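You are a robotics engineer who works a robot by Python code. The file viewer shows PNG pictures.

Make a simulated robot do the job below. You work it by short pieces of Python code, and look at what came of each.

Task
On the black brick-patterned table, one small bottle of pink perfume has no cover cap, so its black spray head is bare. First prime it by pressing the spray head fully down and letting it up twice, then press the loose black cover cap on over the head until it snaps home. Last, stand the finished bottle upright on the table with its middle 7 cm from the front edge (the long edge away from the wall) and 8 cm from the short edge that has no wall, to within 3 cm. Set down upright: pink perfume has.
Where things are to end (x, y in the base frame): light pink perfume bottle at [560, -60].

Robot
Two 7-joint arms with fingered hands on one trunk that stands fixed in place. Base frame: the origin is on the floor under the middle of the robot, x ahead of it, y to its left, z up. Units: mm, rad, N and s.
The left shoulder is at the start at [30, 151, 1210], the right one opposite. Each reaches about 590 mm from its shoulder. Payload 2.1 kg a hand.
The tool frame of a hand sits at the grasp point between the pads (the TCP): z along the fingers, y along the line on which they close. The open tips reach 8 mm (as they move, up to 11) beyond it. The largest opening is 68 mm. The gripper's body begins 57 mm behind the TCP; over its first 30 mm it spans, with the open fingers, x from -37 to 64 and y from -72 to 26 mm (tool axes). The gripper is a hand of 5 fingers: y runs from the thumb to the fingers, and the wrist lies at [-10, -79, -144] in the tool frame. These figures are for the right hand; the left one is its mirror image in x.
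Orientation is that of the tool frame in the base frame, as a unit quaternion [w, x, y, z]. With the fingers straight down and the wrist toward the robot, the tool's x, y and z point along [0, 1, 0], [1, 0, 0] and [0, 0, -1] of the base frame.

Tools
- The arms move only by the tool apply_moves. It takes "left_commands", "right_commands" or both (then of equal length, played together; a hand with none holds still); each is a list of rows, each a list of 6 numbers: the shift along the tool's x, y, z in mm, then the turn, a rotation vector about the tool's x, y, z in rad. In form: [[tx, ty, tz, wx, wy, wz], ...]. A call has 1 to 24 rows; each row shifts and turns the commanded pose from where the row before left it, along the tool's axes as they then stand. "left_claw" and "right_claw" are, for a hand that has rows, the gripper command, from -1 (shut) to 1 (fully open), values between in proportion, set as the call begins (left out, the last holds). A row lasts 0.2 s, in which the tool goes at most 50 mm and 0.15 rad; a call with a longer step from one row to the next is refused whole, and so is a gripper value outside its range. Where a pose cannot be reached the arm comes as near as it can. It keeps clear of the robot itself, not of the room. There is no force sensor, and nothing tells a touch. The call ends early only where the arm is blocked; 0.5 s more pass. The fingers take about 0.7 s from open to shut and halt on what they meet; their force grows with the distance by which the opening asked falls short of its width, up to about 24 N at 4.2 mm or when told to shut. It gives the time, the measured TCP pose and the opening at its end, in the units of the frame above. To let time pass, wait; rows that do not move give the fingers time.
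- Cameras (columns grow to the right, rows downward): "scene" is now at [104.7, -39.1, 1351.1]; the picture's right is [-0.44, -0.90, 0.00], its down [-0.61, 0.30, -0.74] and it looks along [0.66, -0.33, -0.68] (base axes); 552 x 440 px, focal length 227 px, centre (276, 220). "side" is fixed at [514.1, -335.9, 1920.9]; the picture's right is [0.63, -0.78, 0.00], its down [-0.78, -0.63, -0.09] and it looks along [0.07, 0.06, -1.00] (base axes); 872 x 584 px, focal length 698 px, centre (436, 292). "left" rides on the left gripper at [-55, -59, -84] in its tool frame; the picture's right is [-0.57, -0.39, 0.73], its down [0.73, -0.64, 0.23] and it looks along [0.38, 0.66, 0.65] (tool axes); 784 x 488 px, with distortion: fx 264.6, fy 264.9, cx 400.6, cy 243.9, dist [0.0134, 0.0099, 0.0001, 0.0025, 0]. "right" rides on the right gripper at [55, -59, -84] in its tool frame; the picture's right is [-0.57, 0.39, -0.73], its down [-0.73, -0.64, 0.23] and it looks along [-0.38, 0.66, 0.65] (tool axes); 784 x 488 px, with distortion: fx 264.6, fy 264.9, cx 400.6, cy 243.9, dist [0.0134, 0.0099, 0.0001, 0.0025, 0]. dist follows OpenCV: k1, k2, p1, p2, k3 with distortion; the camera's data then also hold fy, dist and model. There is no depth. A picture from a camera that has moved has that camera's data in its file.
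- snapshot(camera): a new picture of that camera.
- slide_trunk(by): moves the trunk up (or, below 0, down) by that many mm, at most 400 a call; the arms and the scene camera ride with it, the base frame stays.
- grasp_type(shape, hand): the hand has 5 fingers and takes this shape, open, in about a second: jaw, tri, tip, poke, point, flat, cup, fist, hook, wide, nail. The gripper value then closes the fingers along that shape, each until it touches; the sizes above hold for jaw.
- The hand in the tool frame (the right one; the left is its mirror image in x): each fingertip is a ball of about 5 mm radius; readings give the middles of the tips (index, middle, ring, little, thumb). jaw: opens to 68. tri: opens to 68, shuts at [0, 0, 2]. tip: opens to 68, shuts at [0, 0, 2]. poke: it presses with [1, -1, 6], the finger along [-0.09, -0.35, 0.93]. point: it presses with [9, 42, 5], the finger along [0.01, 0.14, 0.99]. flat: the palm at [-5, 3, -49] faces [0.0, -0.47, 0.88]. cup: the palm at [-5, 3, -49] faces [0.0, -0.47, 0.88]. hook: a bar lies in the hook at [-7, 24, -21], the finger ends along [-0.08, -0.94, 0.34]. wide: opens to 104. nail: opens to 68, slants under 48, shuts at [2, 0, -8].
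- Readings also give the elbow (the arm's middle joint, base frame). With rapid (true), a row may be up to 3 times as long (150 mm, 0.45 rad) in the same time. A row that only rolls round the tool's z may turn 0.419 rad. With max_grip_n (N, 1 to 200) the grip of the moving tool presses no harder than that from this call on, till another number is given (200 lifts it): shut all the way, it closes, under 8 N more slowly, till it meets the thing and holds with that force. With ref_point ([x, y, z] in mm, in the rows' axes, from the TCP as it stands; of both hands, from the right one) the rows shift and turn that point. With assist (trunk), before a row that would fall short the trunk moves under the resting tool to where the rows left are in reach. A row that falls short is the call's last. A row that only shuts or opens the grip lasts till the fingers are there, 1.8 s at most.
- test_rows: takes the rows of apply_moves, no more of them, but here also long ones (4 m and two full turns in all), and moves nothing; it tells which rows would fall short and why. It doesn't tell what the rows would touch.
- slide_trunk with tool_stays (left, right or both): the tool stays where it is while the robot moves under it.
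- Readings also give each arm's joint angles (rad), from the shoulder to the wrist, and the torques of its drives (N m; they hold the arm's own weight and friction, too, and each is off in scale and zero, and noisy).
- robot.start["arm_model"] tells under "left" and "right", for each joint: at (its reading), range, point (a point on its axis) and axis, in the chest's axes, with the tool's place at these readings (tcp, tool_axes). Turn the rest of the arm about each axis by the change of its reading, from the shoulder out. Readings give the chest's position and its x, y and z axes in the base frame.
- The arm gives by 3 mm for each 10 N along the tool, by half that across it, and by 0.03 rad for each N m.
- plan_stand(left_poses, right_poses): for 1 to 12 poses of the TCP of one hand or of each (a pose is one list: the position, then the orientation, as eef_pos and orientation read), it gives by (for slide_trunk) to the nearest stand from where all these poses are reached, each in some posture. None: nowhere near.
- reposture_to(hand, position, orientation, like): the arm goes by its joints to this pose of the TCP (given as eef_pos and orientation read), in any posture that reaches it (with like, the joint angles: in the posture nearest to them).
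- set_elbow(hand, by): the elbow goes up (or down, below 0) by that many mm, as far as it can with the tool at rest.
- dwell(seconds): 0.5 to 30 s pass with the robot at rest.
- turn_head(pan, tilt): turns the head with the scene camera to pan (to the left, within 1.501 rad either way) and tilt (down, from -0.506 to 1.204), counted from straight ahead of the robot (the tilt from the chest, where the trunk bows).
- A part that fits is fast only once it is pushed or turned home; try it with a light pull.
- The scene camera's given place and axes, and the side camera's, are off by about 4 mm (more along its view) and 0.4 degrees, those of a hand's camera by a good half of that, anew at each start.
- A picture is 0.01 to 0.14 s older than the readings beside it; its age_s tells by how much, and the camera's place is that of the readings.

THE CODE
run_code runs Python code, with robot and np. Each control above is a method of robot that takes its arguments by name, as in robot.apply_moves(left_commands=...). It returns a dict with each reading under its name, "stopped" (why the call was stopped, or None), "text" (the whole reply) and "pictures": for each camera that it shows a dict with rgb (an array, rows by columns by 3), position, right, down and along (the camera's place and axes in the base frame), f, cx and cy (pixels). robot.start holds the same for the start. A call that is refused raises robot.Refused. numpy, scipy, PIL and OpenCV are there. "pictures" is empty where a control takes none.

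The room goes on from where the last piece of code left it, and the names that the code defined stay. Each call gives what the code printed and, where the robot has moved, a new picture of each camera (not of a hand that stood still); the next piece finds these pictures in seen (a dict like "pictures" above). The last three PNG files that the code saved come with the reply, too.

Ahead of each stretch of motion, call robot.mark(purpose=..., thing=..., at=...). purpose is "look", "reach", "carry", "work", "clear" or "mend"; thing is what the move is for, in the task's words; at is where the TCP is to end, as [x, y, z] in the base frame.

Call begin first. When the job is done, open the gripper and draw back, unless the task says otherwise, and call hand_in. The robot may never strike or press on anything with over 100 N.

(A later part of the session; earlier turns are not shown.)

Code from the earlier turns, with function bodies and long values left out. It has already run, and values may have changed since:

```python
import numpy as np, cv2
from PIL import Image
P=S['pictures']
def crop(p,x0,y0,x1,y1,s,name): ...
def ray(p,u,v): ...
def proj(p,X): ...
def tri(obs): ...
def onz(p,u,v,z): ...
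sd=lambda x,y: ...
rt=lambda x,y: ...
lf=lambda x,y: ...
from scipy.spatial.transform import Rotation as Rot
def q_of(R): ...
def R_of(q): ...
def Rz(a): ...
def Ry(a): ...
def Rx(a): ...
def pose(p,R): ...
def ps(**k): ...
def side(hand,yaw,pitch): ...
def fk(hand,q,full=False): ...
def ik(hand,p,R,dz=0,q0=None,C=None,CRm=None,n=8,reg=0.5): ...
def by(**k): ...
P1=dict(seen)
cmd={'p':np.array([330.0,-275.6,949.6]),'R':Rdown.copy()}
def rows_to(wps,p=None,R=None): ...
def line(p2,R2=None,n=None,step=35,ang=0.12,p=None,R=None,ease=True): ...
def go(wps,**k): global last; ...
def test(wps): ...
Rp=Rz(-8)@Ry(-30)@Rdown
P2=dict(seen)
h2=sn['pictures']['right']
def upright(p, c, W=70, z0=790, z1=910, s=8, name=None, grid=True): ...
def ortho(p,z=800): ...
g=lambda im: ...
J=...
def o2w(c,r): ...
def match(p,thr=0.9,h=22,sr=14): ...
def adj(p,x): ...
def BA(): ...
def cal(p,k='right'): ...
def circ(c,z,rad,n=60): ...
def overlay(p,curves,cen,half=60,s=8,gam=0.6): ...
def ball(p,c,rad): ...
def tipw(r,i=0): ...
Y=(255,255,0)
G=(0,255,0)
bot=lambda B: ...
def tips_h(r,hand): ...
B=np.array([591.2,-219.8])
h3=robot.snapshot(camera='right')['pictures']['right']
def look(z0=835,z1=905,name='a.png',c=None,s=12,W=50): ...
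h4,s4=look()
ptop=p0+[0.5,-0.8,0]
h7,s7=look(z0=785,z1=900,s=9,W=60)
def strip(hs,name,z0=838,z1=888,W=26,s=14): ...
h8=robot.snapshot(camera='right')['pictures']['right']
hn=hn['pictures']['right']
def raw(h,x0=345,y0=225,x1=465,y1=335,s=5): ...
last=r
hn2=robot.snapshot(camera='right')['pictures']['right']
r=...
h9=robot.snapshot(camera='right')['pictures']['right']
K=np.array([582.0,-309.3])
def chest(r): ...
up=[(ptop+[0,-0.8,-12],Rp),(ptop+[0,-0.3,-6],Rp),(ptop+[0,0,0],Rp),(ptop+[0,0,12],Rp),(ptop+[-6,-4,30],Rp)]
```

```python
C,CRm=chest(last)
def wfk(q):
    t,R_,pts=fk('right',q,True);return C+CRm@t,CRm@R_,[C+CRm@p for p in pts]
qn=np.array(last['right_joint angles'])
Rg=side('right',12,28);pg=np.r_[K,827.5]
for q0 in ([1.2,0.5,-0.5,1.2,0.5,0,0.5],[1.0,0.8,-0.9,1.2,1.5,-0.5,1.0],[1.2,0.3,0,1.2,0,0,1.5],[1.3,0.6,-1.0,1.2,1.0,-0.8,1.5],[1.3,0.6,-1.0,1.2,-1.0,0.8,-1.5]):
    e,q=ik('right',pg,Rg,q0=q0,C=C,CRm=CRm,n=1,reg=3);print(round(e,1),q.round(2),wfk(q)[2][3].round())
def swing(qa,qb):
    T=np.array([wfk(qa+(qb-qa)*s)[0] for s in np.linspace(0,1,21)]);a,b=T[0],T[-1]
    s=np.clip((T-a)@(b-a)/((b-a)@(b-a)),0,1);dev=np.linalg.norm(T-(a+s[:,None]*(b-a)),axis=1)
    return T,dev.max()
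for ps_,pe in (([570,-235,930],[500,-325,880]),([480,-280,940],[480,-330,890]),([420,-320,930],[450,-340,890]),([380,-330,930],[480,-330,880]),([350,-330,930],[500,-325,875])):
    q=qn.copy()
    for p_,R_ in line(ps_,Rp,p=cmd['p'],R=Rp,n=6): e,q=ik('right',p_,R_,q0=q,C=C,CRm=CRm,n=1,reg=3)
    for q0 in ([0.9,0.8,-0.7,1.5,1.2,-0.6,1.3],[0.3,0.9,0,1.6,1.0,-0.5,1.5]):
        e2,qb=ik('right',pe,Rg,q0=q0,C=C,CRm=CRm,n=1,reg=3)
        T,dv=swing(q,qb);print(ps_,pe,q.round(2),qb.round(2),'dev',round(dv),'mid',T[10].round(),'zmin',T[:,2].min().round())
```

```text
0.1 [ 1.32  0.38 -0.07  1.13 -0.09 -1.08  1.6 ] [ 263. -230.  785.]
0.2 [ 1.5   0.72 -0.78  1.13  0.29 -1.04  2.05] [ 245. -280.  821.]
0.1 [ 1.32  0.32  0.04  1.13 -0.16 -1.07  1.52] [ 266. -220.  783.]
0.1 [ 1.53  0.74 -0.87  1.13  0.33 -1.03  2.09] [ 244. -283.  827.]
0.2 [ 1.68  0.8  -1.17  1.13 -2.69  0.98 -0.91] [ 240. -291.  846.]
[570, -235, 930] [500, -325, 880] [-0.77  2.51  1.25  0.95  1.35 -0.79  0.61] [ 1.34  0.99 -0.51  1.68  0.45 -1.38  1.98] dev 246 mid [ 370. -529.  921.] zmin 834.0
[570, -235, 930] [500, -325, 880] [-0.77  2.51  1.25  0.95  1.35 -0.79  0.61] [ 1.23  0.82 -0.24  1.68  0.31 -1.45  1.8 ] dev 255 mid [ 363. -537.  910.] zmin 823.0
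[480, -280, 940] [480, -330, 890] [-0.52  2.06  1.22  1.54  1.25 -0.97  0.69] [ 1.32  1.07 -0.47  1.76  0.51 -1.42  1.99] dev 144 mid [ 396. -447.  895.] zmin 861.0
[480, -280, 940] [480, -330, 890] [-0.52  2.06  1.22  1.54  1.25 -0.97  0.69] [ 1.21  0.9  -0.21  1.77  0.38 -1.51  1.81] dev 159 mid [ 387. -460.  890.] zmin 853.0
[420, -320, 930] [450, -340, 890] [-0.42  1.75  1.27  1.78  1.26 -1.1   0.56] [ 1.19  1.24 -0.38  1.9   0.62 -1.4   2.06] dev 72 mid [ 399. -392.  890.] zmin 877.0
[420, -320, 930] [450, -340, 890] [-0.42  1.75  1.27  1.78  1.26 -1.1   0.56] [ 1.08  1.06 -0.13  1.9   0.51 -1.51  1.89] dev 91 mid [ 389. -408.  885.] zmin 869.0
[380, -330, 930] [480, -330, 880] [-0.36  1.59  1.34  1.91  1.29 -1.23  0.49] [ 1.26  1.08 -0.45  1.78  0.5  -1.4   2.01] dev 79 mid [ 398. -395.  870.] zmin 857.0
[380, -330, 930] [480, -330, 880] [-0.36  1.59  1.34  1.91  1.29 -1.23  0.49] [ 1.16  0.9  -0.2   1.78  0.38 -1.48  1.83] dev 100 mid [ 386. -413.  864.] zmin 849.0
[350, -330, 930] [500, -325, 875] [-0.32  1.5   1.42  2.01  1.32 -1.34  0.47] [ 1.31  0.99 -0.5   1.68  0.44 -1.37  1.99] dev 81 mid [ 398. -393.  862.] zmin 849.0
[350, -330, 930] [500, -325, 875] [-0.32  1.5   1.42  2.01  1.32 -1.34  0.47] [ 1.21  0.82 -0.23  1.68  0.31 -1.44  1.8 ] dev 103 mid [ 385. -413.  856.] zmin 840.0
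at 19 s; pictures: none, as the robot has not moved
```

```python
r=go([(ptop+[0,-0.8,-12],Rp),(ptop+[0,-0.3,-6],Rp),(ptop+[0,0,-1],Rp),(ptop+[0,0,7],Rp),(ptop+[-5,-3,20],Rp)]+line([450,-295,935],Rp,p=ptop+[-5,-3,20],R=Rp,n=5)) if robot.mark(purpose="clear",thing="spray head of the pink perfume bottle",at=[450,-295,935]) or True else None
h10=robot.snapshot(camera='right')['pictures']['right']
a,e,d=upright(cal(h10),B,z0=780);b,_,_=upright(cal(h10),K,z0=780);print(e)
Image.fromarray(np.hstack([a,b])).save('a.png')
C,CRm=chest(last);pre=pg-Rg[:,2]*120
e2,qb=ik('right',pre,Rg,q0=[1.3,1.0,-0.5,1.7,0.5,-1.4,2.0],C=C,CRm=CRm,n=1,reg=3)
T,dv=swing(np.array(last['right_joint angles']),qb);print(pre,qb.round(2),dv,T[::2].round())
```

```text
t 22.5 stop None pos [449.9, -296.1, 933.8] err [-0.1 -1.1 -1.2] rot [-0.001  0.002  0.   ] w 0.2
  tips [[0.9, 0.0, 1.9], [-5.7, -3.5, -31.4], [-16.6, -4.6, -37.1], [-23.8, -6.7, -41.0], [4.0, -1.9, -27.1]] 
  q [-0.374, 1.895, 1.164, 1.726, 1.257, -1.051, 0.672] tau [2.22, 3.31, 2.54, -0.75, -0.3, 0.23, 0.03] chest [59.2, -0.6, 861.4]
[ 0.04173703 -0.99912863  0.        ]
[ 478.36163166 -331.32901523  883.83658753] [ 1.29  1.1  -0.45  1.79  0.52 -1.41  2.01] 114.2116251948183 [[ 444. -294.  937.]
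 [ 430. -334.  935.]
 [ 416. -368.  928.]
 [ 406. -394.  916.]
 [ 402. -410.  900.]
 [ 403. -417.  885.]
 [ 411. -415.  871.]
 [ 425. -404.  863.]
 [ 442. -386.  862.]
 [ 461. -361.  868.]
 [ 478. -331.  884.]]
at 23 s; pictures: scene, right, side, a.png
```

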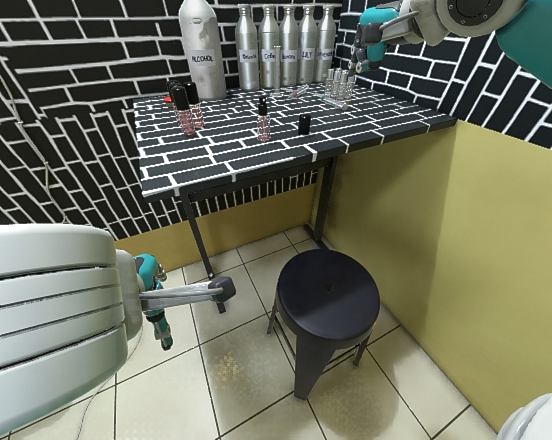

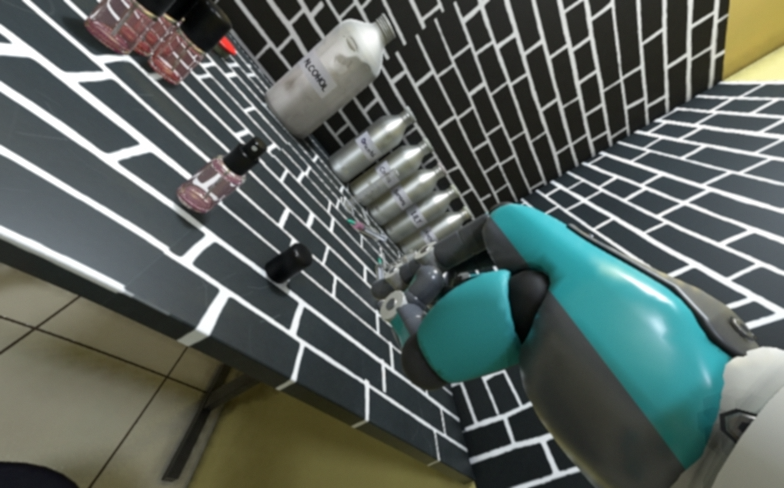

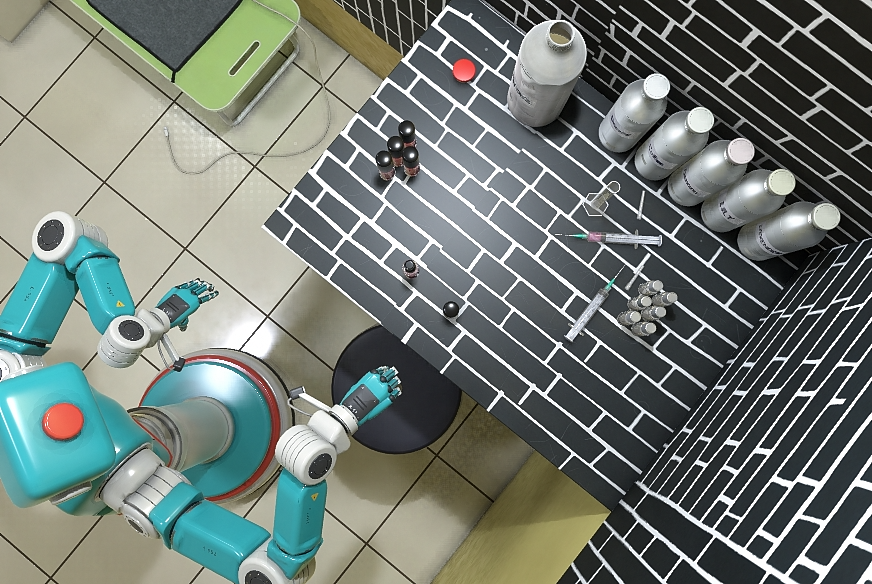

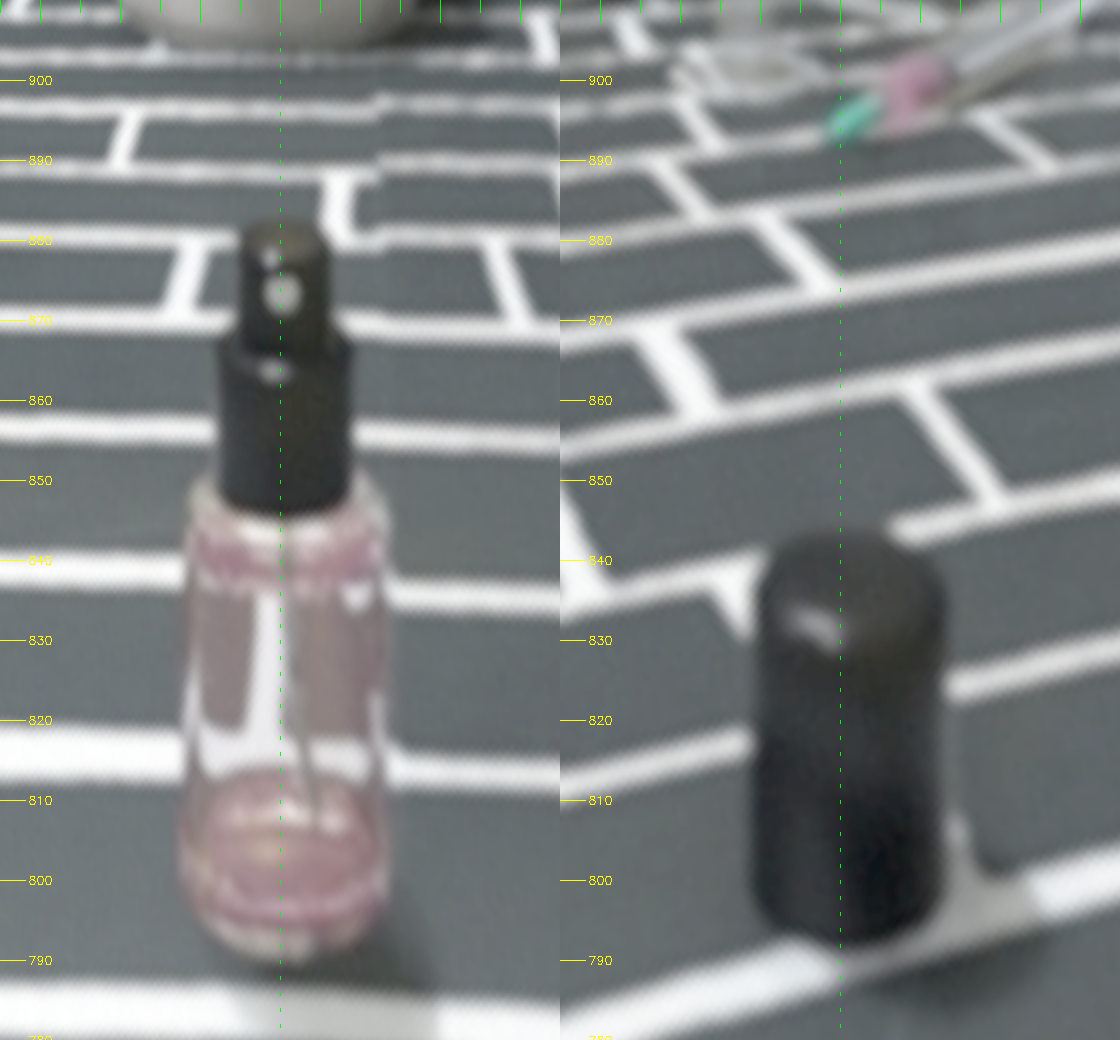

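```python
robot.mark(purpose="reach",thing="loose black cover cap",at=[582,-310,828])
r=robot.grasp_type(shape='tri',hand='right');print(r['right_fingertips'],r['right_width'])
try:
    r=robot.reposture_to(hand='right',position=[float(x) for x in pre],orientation=q_of(Rg),like=[float(x) for x in qb]);last=r
    print(r['text']);cmd['p'],cmd['R']=pre.copy(),Rg.copy()
except robot.Refused as e: print('REF',e)
```

```text
[[5.1, 37.3, 1.5], [-5.9, 35.5, 2.6], [-16.6, -4.6, -37.1], [-23.7, -6.5, -39.8], [0.5, -36.8, 2.0]] 63.2
t: 26.7
left_eef_pos: [320.2, 17.5, 767.0]
left_orientation: [-0.001, 0.707, 0.707, 0.001]
left_width: 67.5
left_shape: jaw
left_fingertips: [[-4.1, 37.9, 1.4], [6.8, 38.4, 2.8], [18.7, 38.5, 0.3], [27.9, 37.3, -12.5], [0.0, -39.3, 1.0]]
left_joint angles: [1.742, 0.415, -1.213, 2.347, 1.082, -2.019, 1.696]
left_joint torques: [5.13, 0.69, 1.81, -0.13, -0.19, 0.04, -0.02]
left_elbow: [282.2, 219.9, 853.1]
right_eef_pos: [477.8, -331.1, 882.8]
right_orientation: [-0.053, 0.854, 0.087, 0.51]
right_width: 67.7
right_shape: tri
right_fingertips: [[4.8, 37.5, 2.5], [-5.0, 38.9, 3.2], [-16.6, -4.6, -37.1], [-24.2, -6.7, -41.3], [0.0, -39.1, 0.8]]
right_joint angles: [-1.168, 1.831, 1.766, 1.824, 0.696, -1.239, 2.304]
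right_joint torques: [3.11, 0.46, 2.81, -0.23, -0.29, 0.09, 0.02]
right_elbow: [150.6, -356.1, 877.6]
trunk travel left (down, up): [-103.0, 801.0]
chest position: [59.5, -0.5, 862.8]
chest axes: [[0.9689, 0.0004, -0.2475], [0.0, 1.0, 0.0015], [0.2475, -0.0015, 0.9689]]
head pan, tilt: [-0.457, 0.742]
at 27 s; pictures: scene, right, side
```

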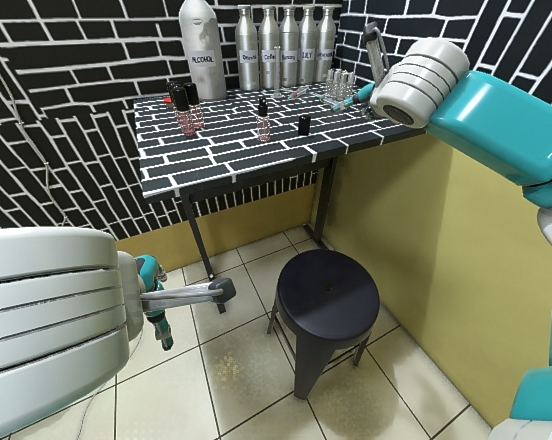

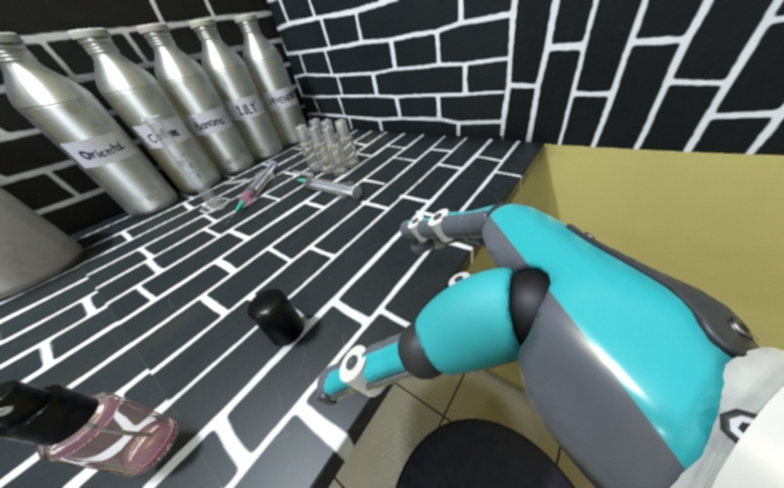

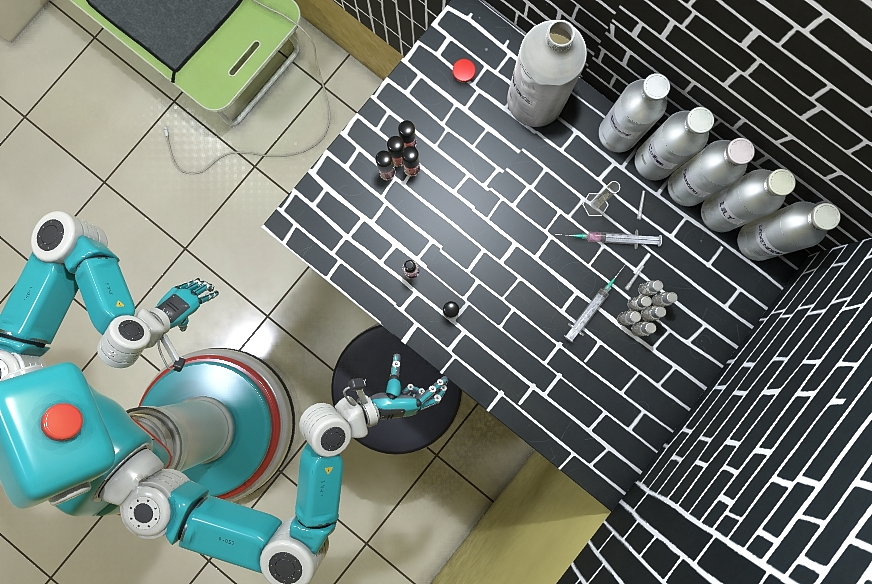

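```python
C,CRm=chest(last);qn=np.array(last['right_joint angles'])
print(wfk(qn)[0],wfk(qn)[2][3])
for pe in (pre,pre+[0,0,20],pre-Rg[:,2]*30):
  for q0 in ([1.3,1.0,-0.5,1.7,0.5,-1.4,2.0],[1.0,0.5,0.2,1.8,0,-1.5,1.5],[1.1,0.8,-0.2,1.8,0.3,-1.5,1.8],[1.6,1.25,-0.9,1.8,0.6,-1.3,2.2],[2.0,1.3,-1.4,1.8,0.7,-1.2,2.3]):
    e2,qb=ik('right',pe,Rg,q0=q0,C=C,CRm=CRm,n=1,reg=3)
    T,dv=swing(qn,qb);print(pe.round(),qb.round(2),'elb',wfk(qb)[2][3].round(),'dev',round(dv),'mid',T[10].round(),'zmin',T[:,2].min().round())
for yaw in (12,30,45):
    R2=side('right',yaw,28)
    w=line(pg,Rg,n=2,ease=False)+line(pg+[0,0,85],R2,p=pg,R=Rg,n=2,ease=False)+line(np.r_[B,912],R2,p=pg+[0,0,85],R=R2,n=2,ease=False)+line(np.r_[B,865],R2,p=np.r_[B,912],R=R2,n=1)+line([560,-60,880],R2,p=np.r_[B,865],R=R2,n=4,ease=False)
    test(w)
```

```text
[ 474.21611156 -328.71937671  884.46064005] [ 153.1641864  -354.27592851  876.30549619]
[ 478. -331.  884.] [ 1.28  1.1  -0.45  1.79  0.52 -1.41  2.01] elb [ 180. -339.  822.] dev 150 mid [ 393. -455.  880.] zmin 852.0
[ 478. -331.  884.] [ 1.16  0.53  0.16  1.79  0.09 -1.6   1.42] elb [ 238. -263.  764.] dev 250 mid [ 318. -523.  862.] zmin 807.0
[ 478. -331.  884.] [ 1.15  0.86 -0.13  1.79  0.35 -1.52  1.77] elb [ 204. -313.  789.] dev 191 mid [ 364. -484.  874.] zmin 836.0
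[ 478. -331.  884.] [ 1.59  1.25 -0.91  1.79  0.63 -1.3   2.19] elb [ 164. -351.  854.] dev 125 mid [ 410. -436.  880.] zmin 857.0
[ 478. -331.  884.] [ 1.99  1.3  -1.41  1.79  0.7  -1.21  2.3 ] elb [ 155. -354.  878.] dev 115 mid [ 416. -428.  873.] zmin 853.0
[ 478. -331.  904.] [ 1.37  1.06 -0.46  1.75  0.53 -1.46  1.95] elb [ 189. -335.  830.] dev 160 mid [ 387. -463.  883.] zmin 859.0
[ 478. -331.  904.] [ 1.25  0.53  0.14  1.75  0.09 -1.64  1.4 ] elb [ 246. -263.  780.] dev 254 mid [ 316. -526.  864.] zmin 814.0
[ 478. -331.  904.] [ 1.26  0.85 -0.16  1.75  0.36 -1.57  1.73] elb [ 213. -311.  802.] dev 197 mid [ 360. -490.  877.] zmin 843.0
[ 478. -331.  904.] [ 1.66  1.21 -0.89  1.75  0.66 -1.35  2.12] elb [ 171. -347.  860.] dev 134 mid [ 405. -443.  883.] zmin 864.0
[ 478. -331.  904.] [ 2.04  1.27 -1.38  1.75  0.74 -1.25  2.24] elb [ 159. -351.  884.] dev 121 mid [ 413. -433.  876.] zmin 860.0
[ 452. -337.  898.] [ 1.25  1.21 -0.39  1.89  0.62 -1.45  2.03] elb [ 160. -350.  832.] dev 112 mid [ 398. -433.  897.] zmin 876.0
[ 452. -337.  898.] [ 1.16  0.57  0.21  1.89  0.15 -1.71  1.39] elb [ 233. -273.  768.] dev 221 mid [ 318. -510.  875.] zmin 827.0
[ 452. -337.  898.] [ 1.12  0.93 -0.04  1.89  0.43 -1.6   1.76] elb [ 192. -324.  793.] dev 159 mid [ 365. -469.  889.] zmin 858.0
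[ 452. -337.  898.] [ 1.61  1.35 -0.87  1.89  0.72 -1.33  2.18] elb [ 143. -359.  861.] dev 91 mid [ 411. -417.  898.] zmin 880.0
[ 452. -337.  898.] [ 2.04  1.39 -1.37  1.89  0.76 -1.27  2.25] elb [ 135. -360.  878.] dev 87 mid [ 413. -414.  893.] zmin 877.0
right hand would fall short: row 6, 8, 9, 10, 11 (row 6: joint 2 at its end (1 is at the shoulder); short by 7.0 mm and 0.0 rad; another posture of the arm reaches the last pose; with assist the robot looks for a place from which the rows are in reach)
right fingertips at the last pose, as now bent (base frame): [[572.0, -96.0, 884.0], [568.0, -98.0, 873.0], [519.0, -64.0, 882.0], [512.0, -64.0, 878.0], [553.0, -22.0, 880.0]]
right hand would fall short: row 10, 11 (row 10: joint 2 at its end (1 is at the shoulder); short by 21.0 mm and 0.0 rad; another posture of the arm reaches the last pose; with assist the robot looks for a place from which the rows are in reach)
right fingertips at the last pose, as now bent (base frame): [[582.0, -91.0, 883.0], [579.0, -94.0, 873.0], [522.0, -76.0, 882.0], [516.0, -78.0, 878.0], [541.0, -26.0, 880.0]]
right hand would fall short: row 11 (row 11: joint 2 at its end (1 is at the shoulder); short by 17.0 mm and 0.0 rad; another posture of the arm reaches the last pose; with assist the robot looks for a place from which the rows are in reach)
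right fingertips at the last pose, as now bent (base frame): [[590.0, -84.0, 884.0], [587.0, -88.0, 873.0], [527.0, -85.0, 882.0], [522.0, -89.0, 878.0], [533.0, -32.0, 880.0]]
at 27 s; pictures: scene, side
```

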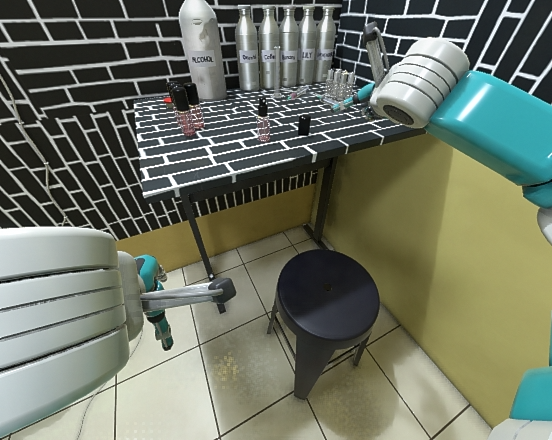

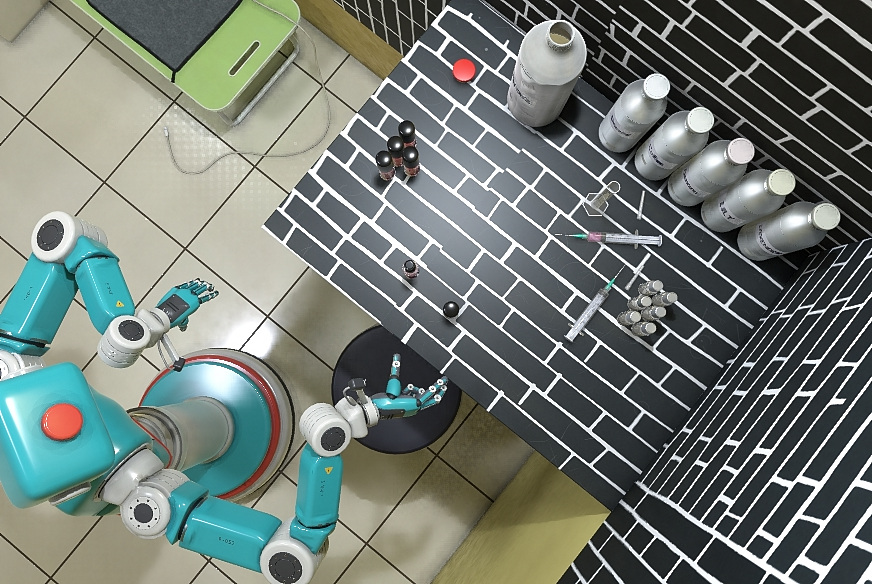

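```python
for yb,yt in ((40,55),(40,65),(40,75),(40,85)):
    R2=side('right',yb,28);R3=side('right',yt,28)
    w=line(pg,Rg,n=2,ease=False)+line(pg+[0,0,85],R2,p=pg,R=Rg,n=2,ease=False)+line(np.r_[B,912],R2,p=pg+[0,0,85],R=R2,n=2,ease=False)+line(np.r_[B,865],R2,p=np.r_[B,912],R=R2,n=1)+line([560,-60,892],R3,p=np.r_[B,865],R=R2,n=6,ease=False)+line([560,-60,872],R3,p=[560,-60,892],R=R3,n=1)
    w+=line(np.array([560,-60,872])-R3[:,2]*80,R3,p=[560,-60,872],R=R3,n=2,ease=False)
    print(yb,yt);test(w)
    q=qn.copy()
    for i,(p_,R_) in enumerate(w):
        e,q=ik('right',p_,R_,q0=q,C=C,CRm=CRm,n=1,reg=3)
        if i in(1,5,6,12,13): print('  ',p_.round(),round(e,1),q.round(2))
```

```text
40 55
every row is in reach
right fingertips at the last pose, as now bent (base frame): [[553.0, -137.0, 913.0], [551.0, -141.0, 903.0], [492.0, -149.0, 912.0], [487.0, -154.0, 907.0], [488.0, -95.0, 909.0]]
   [ 582. -309.  828.] 0.1 [-1.14  2.3   1.38  1.16  0.64 -0.87  2.49]
   [ 591. -220.  912.] 0.1 [-1.08  2.42  1.68  1.    1.18 -0.77  1.68]
   [ 591. -220.  865.] 0.1 [-1.14  2.35  1.56  1.13  1.08 -0.65  1.86]
   [560. -60. 892.] 1.6 [-1.07  2.56  1.57  1.38  0.99 -0.78  2.09]
   [560. -60. 872.] 0.0 [-1.11  2.55  1.56  1.41  0.92 -0.76  2.14]
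40 65
every row is in reach
right fingertips at the last pose, as now bent (base frame): [[566.0, -137.0, 913.0], [565.0, -141.0, 903.0], [508.0, -159.0, 912.0], [505.0, -165.0, 907.0], [495.0, -107.0, 909.0]]
   [ 582. -309.  828.] 0.1 [-1.14  2.3   1.38  1.16  0.64 -0.87  2.49]
   [ 591. -220.  912.] 0.1 [-1.08  2.42  1.68  1.    1.18 -0.77  1.68]
   [ 591. -220.  865.] 0.1 [-1.14  2.35  1.56  1.13  1.08 -0.65  1.86]
   [560. -60. 892.] 0.0 [-1.1   2.55  1.62  1.26  1.3  -0.66  1.68]
   [560. -60. 872.] 0.0 [-1.14  2.53  1.6   1.3   1.23 -0.61  1.74]
40 75
right hand would fall short: row 13 (row 13: joint 2 at its end (1 is at the shoulder); short by 9.0 mm and 0.035 rad; another posture of the arm reaches the last pose; with assist the robot looks for a place from which the rows are in reach)
right fingertips at the last pose, as now bent (base frame): [[579.0, -134.0, 913.0], [579.0, -139.0, 903.0], [526.0, -166.0, 912.0], [524.0, -173.0, 908.0], [504.0, -117.0, 909.0]]
   [ 582. -309.  828.] 0.1 [-1.14  2.3   1.38  1.16  0.64 -0.87  2.49]
   [ 591. -220.  912.] 0.1 [-1.08  2.42  1.68  1.    1.18 -0.77  1.68]
   [ 591. -220.  865.] 0.1 [-1.14  2.35  1.56  1.13  1.08 -0.65  1.86]
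   [560. -60. 892.] 3.4 [-1.09  2.56  1.58  1.12  1.76 -0.59  1.18]
   [560. -60. 872.] 0.0 [-1.14  2.55  1.57  1.13  1.76 -0.55  1.17]
40 85
right hand would fall short: row 13, 14, 15, 16 (row 13: joint 1, 2 at its end (1 is at the shoulder); short by 27.0 mm and 0.14 rad; another posture of the arm reaches the last pose; with assist the robot looks for a place from which the rows are in reach)
right fingertips at the last pose, as now bent (base frame): [[592.0, -130.0, 913.0], [593.0, -134.0, 903.0], [545.0, -171.0, 912.0], [544.0, -177.0, 907.0], [515.0, -126.0, 909.0]]
   [ 582. -309.  828.] 0.1 [-1.14  2.3   1.38  1.16  0.64 -0.87  2.49]
   [ 591. -220.  912.] 0.1 [-1.08  2.42  1.68  1.    1.18 -0.77  1.68]
   [ 591. -220.  865.] 0.1 [-1.14  2.35  1.56  1.13  1.08 -0.65  1.86]
   [560. -60. 892.] 13.8 [-1.1   2.56  1.57  1.03  2.15 -0.63  0.75]
   [560. -60. 872.] 10.5 [-1.14  2.56  1.56  1.03  2.18 -0.6   0.7 ]
at 27 s; pictures: scene, side
```

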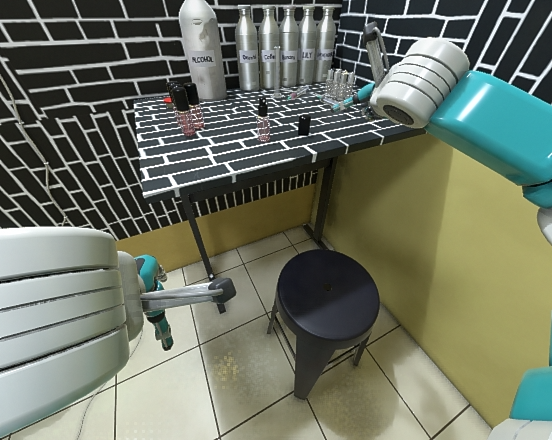

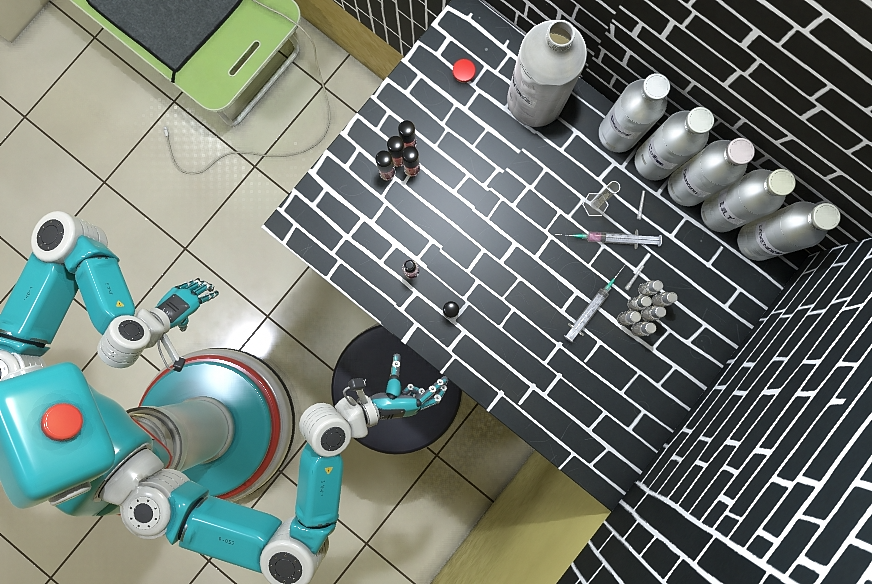

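```python
h11=robot.snapshot(camera='right')['pictures']['right']
J+= [(838,380),(1015,305),(900,460),(972,600),(783,600),(712,455),(960,130),(960,208)][1:]
OBS=[('side',P['side'],{i:proj(P['side'],o2w(*J[i]))[0] for i in range(len(J))})]
LIST=[('right',P['right']),('right',P1['right']),('right',h2),('left',P['left']),('scene',P['scene']),('scene',P1['scene']),('scene',P2['scene']),('right',h3),('right',h4),('right',hn2),('right',h10),('right',h11)]
for kind,p in LIST:
    m=match(p,0.9 if kind!='scene' else 0.85);OBS.append((kind,p,m));print(kind,len(m),end='; ')
CAM,ZT,PV,JP=BA();print(PV[:,:3].round(2))
hA=adj(h11,CAM['right']+PV[-1]);hB=adj(h10,CAM['right']+PV[-2]);hC=adj(h4,CAM['right']+PV[-4])
ims=[]
for h in (hA,hB,hC):
    a,e,d=upright(h,K,z0=780,z1=855,W=40,s=10);ims.append(a);print(e.round(3))
Image.fromarray(np.hstack(ims)).save('a.png')
ims=[]
for h in (hA,hB,hC):
    a,e,d=upright(h,B,z0=780,z1=895,W=40,s=9);ims.append(a);print(e.round(3))
Image.fromarray(np.hstack(ims)).save('b.png')
```

```text
right 22; right 17; right 21; left 25; scene 37; scene 30; scene 30; right 12; right 10; right 9; right 19; right 22; side [-0.92 -0.19 -5.86] [-0.0006 -0.0007  0.0007] sd [2.33 2.2  1.69]
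right [-0.75  0.9   0.14] [-0.0045  0.     -0.0005] sd [0.47 0.37 0.84]
left [-0.3  -0.99  2.48] [ 0.0016 -0.0001  0.002 ] sd [0.92 1.01 1.12]
scene [ 0.47 -0.4   0.13] [ 0.0008 -0.0004 -0.0023] sd [0.88 0.81 1.  ]
z 800.62 0.69 rms 0.4
[[-0.02 -0.   -0.03]
 [ 0.04  0.21  0.05]
 [-0.05  0.08  0.  ]
 [ 0.78 -0.76  0.03]
 [-0.02 -0.05  0.04]
 [-0.    0.01 -0.  ]
 [ 0.01  0.    0.01]
 [ 0.01 -0.02 -0.  ]
 [ 0.04  0.79  0.23]
 [-0.01 -0.08 -0.44]
 [-0.79  0.03 -0.16]
 [-0.04 -0.22  0.08]
 [-0.02  0.03  0.08]]
[-0.156 -0.988  0.   ]
[-0.346 -0.938  0.   ]
[-0.895 -0.446  0.   ]
[ 0.352 -0.936  0.   ]
[ 0.042 -0.999  0.   ]
[-0.605 -0.796  0.   ]
at 27 s; pictures: a.png, b.png
```

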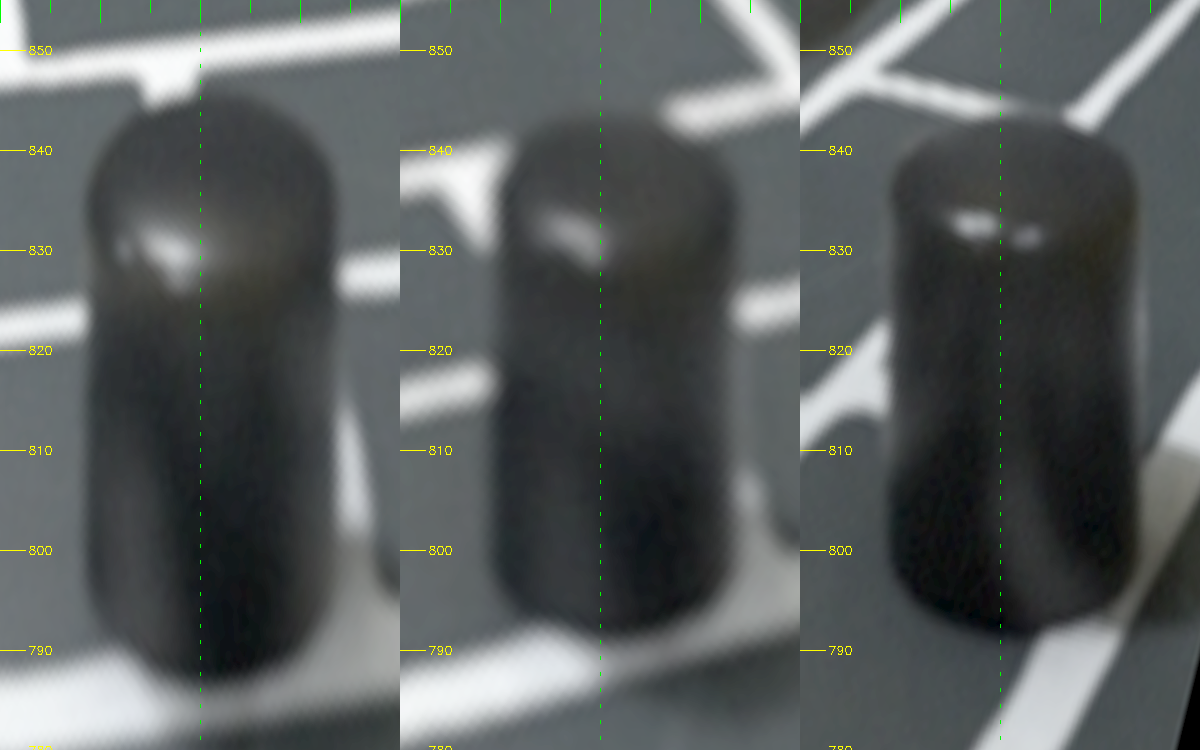

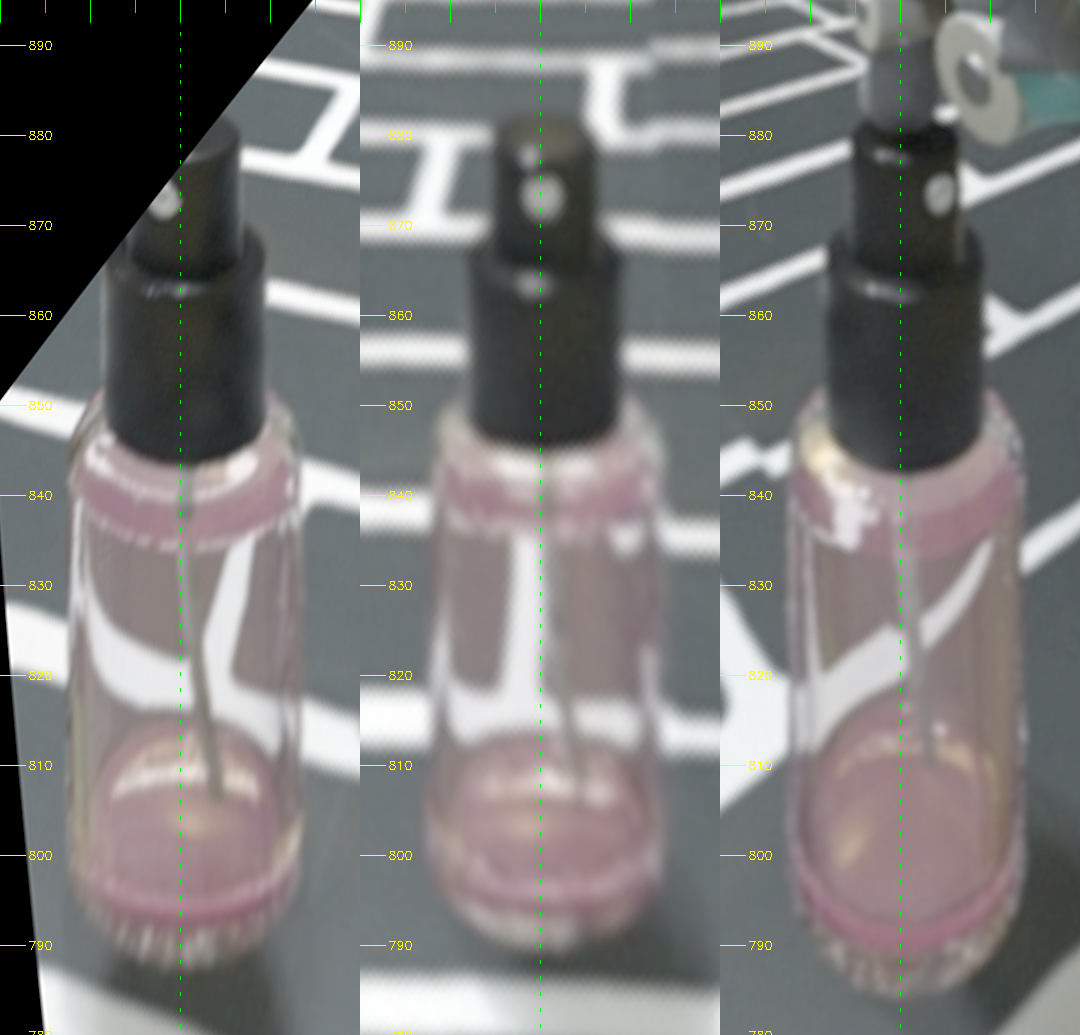

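```python
K=np.array([580.9,-310.4]);B=np.array([591.0,-220.4])
Rg=side('right',20,28)
PC=np.array([0,0,4.0])
pg=np.r_[K,826.5]-Rg@PC
print(pg)
w=line(pg-Rg[:,2]*30,Rg,n=4)+[(pg-Rg[:,2]*14,Rg),(pg-Rg[:,2]*4,Rg),(pg,Rg)]
r=go(w,right_claw=0.45)
h12=robot.snapshot(camera='right')['pictures']['right'];sd12=robot.snapshot(camera='side')['pictures']['side']
T=tips_h(r,'right');print(np.round(T,1))
p=cal(h12);capc=lambda K,z=800.6:[(circ(K,z,12.4),Y),(circ(K,z+34,12.4),Y)]
Image.fromarray(overlay(p,capc(K)+[(ball(p,t,5),G) for t in T],np.r_[K,822],half=100,s=5)).save('a.png')
p=cal(sd12,'side')
Image.fromarray(overlay(p,capc(K)+[(ball(p,t,5),G) for t in T],np.r_[K,822],half=40,s=11)).save('b.png')
```

```text
[ 577.58120265 -311.60794345  828.37788625]
t 28.5 stop None pos [578.1, -311.6, 827.9] err [ 0.5  0.  -0.5] rot [0.005 0.001 0.001] w 49.4
  tips [[5.4, 30.2, 3.1], [-6.0, 28.9, 3.1], [-17.4, -4.8, -36.2], [-23.6, -6.0, -40.6], [0.2, -30.3, 2.0]] 
  q [-1.031, 2.218, 1.216, 1.227, 0.759, -0.689, 2.419] tau [4.16, 1.21, 2.73, -1.05, -0.37, 0.04, 0.05] chest [60.0, -0.3, 862.9]
[[ 593.4 -338.2  831.1]
 [ 587.9 -338.7  821. ]
 [ 538.8 -320.9  829.5]
 [ 532.  -322.1  826.1]
 [ 569.4 -282.5  827.3]]
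at 28 s; pictures: scene, right, side, a.png, b.png
```

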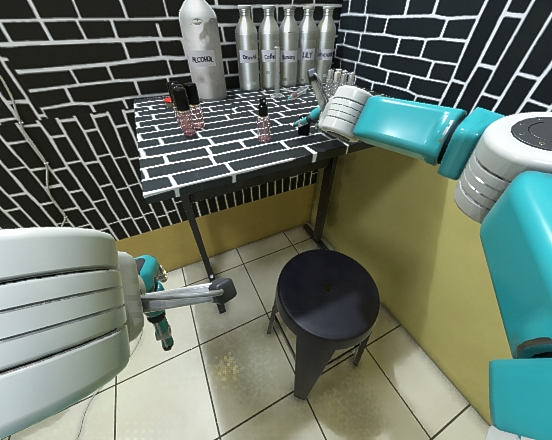

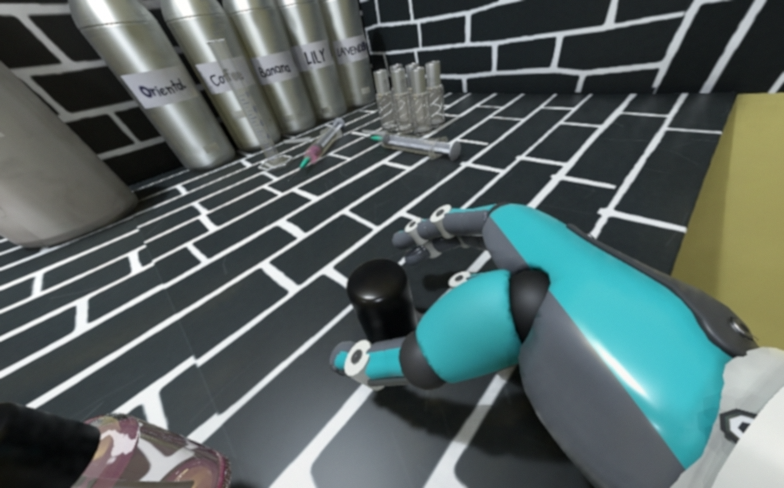

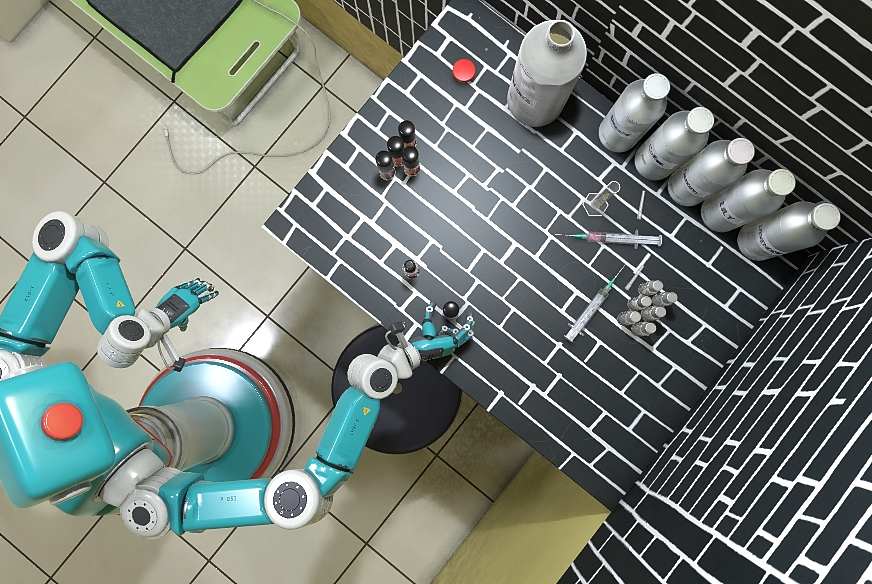

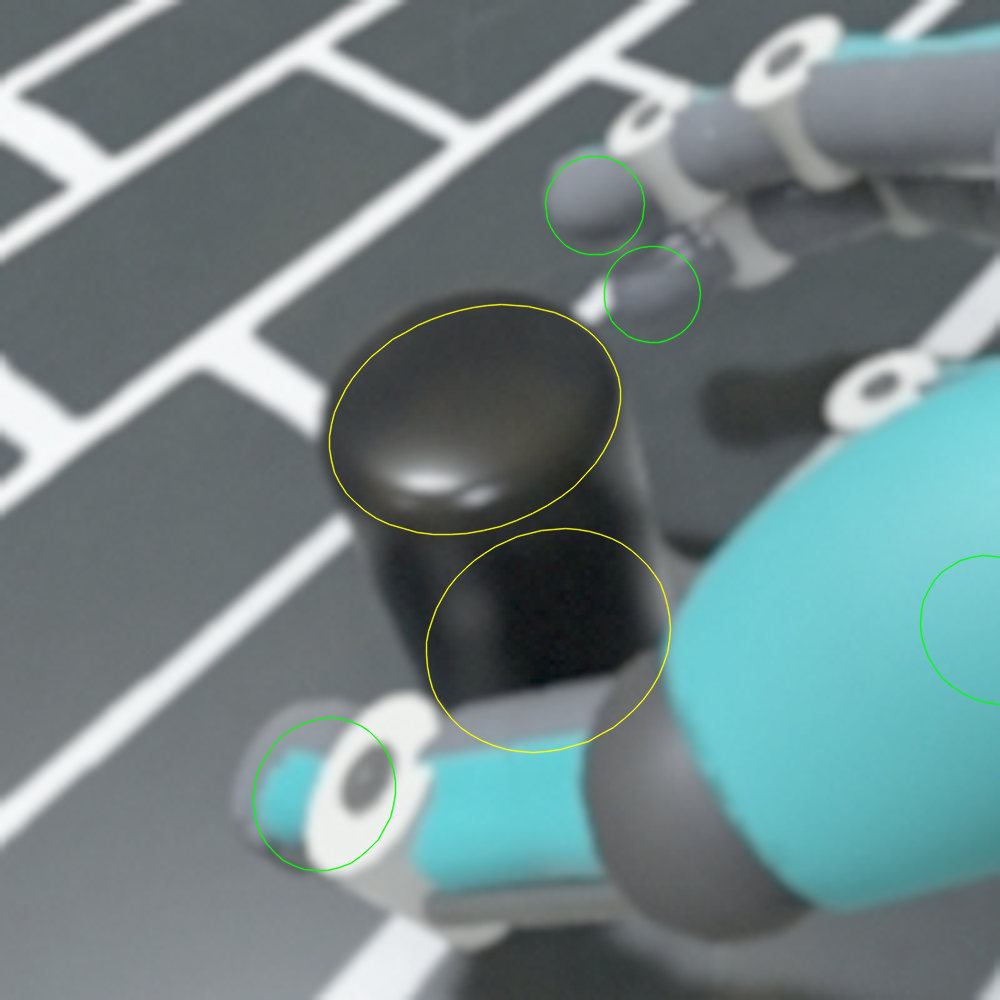

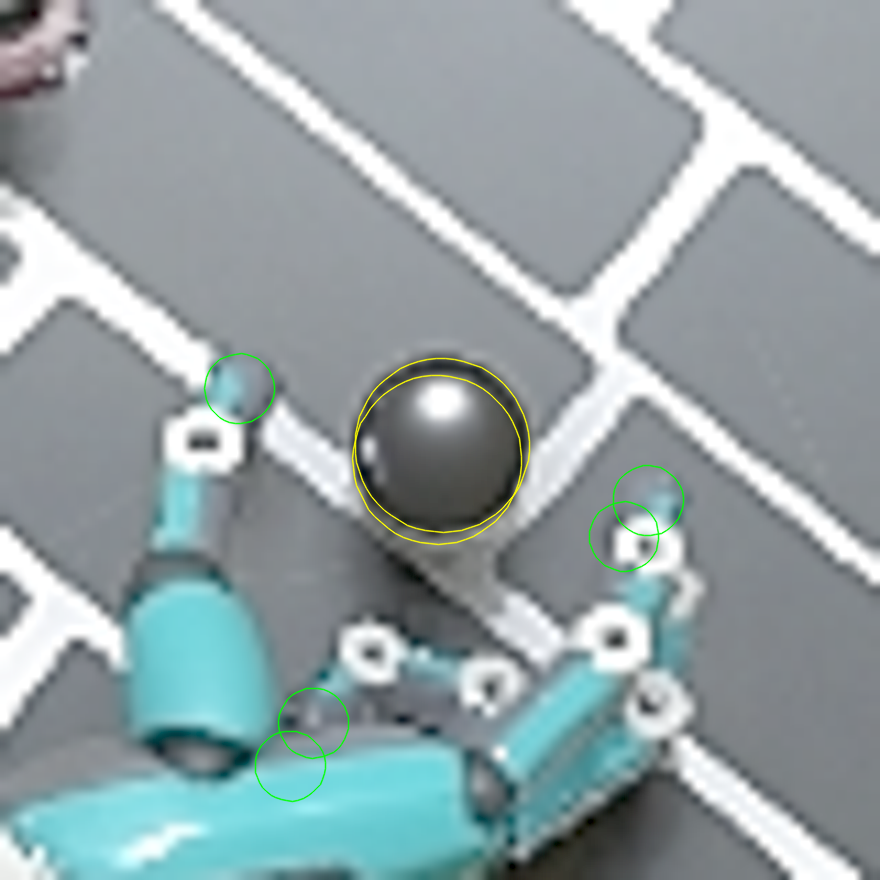

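```python
r=go([(pg,Rg)],right_claw=-1,max_grip_n=6)
h13=robot.snapshot(camera='right')['pictures']['right']
r=go([(pg,Rg)],right_claw=-1,max_grip_n=24)
h14=robot.snapshot(camera='right')['pictures']['right'];sd14=robot.snapshot(camera='side')['pictures']['side'];sc14=robot.snapshot(camera='scene')['pictures']['scene']
T=tips_h(r,'right');print(np.round(T,1))
Image.fromarray(np.hstack([overlay(cal(h),capc(K)+[(ball(cal(h),t,5),G) for t in T],np.r_[K,822],half=65,s=5) for h in (h13,h14)])).save('a.png')
p=cal(sd14,'side')
Image.fromarray(overlay(p,capc(K)+[(ball(p,t,5),G) for t in T],np.r_[K,822],half=40,s=11)).save('b.png')
```

```text
t 30.0 stop None pos [578.1, -311.5, 827.7] err [ 0.5  0.1 -0.7] rot [0.003 0.001 0.   ] w 20.9
  tips [[5.8, 13.8, 2.7], [-6.2, 12.5, 2.2], [-16.7, -5.2, -36.7], [-24.1, -5.9, -40.9], [0.0, -19.4, 1.9]] 
  q [-1.031, 2.218, 1.218, 1.227, 0.759, -0.689, 2.419] tau [4.41, 0.85, 2.54, -0.79, -0.31, 0.12, 0.03] chest [60.0, -0.3, 862.9]
t 30.7 stop None pos [577.8, -311.4, 828.3] err [ 0.2  0.2 -0.1] rot [0.003 0.001 0.   ] w 14.7
  tips [[6.3, 12.1, 2.2], [-5.5, 13.1, 3.0], [-17.6, -5.0, -41.7], [-23.4, -5.1, -45.6], [-1.7, -16.2, 1.8]] 
  q [-1.03, 2.218, 1.218, 1.227, 0.761, -0.691, 2.419] tau [3.76, 0.69, 1.92, -0.58, 0.02, 0.11, -0.07] chest [59.8, -0.2, 862.9]
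[[ 586.5 -321.1  832.8]
 [ 582.3 -323.7  822. ]
 [ 533.7 -322.1  832.3]
 [ 527.9 -324.2  829. ]
 [ 573.  -295.9  826. ]]
at 31 s; pictures: scene, right, side, a.png, b.png
```

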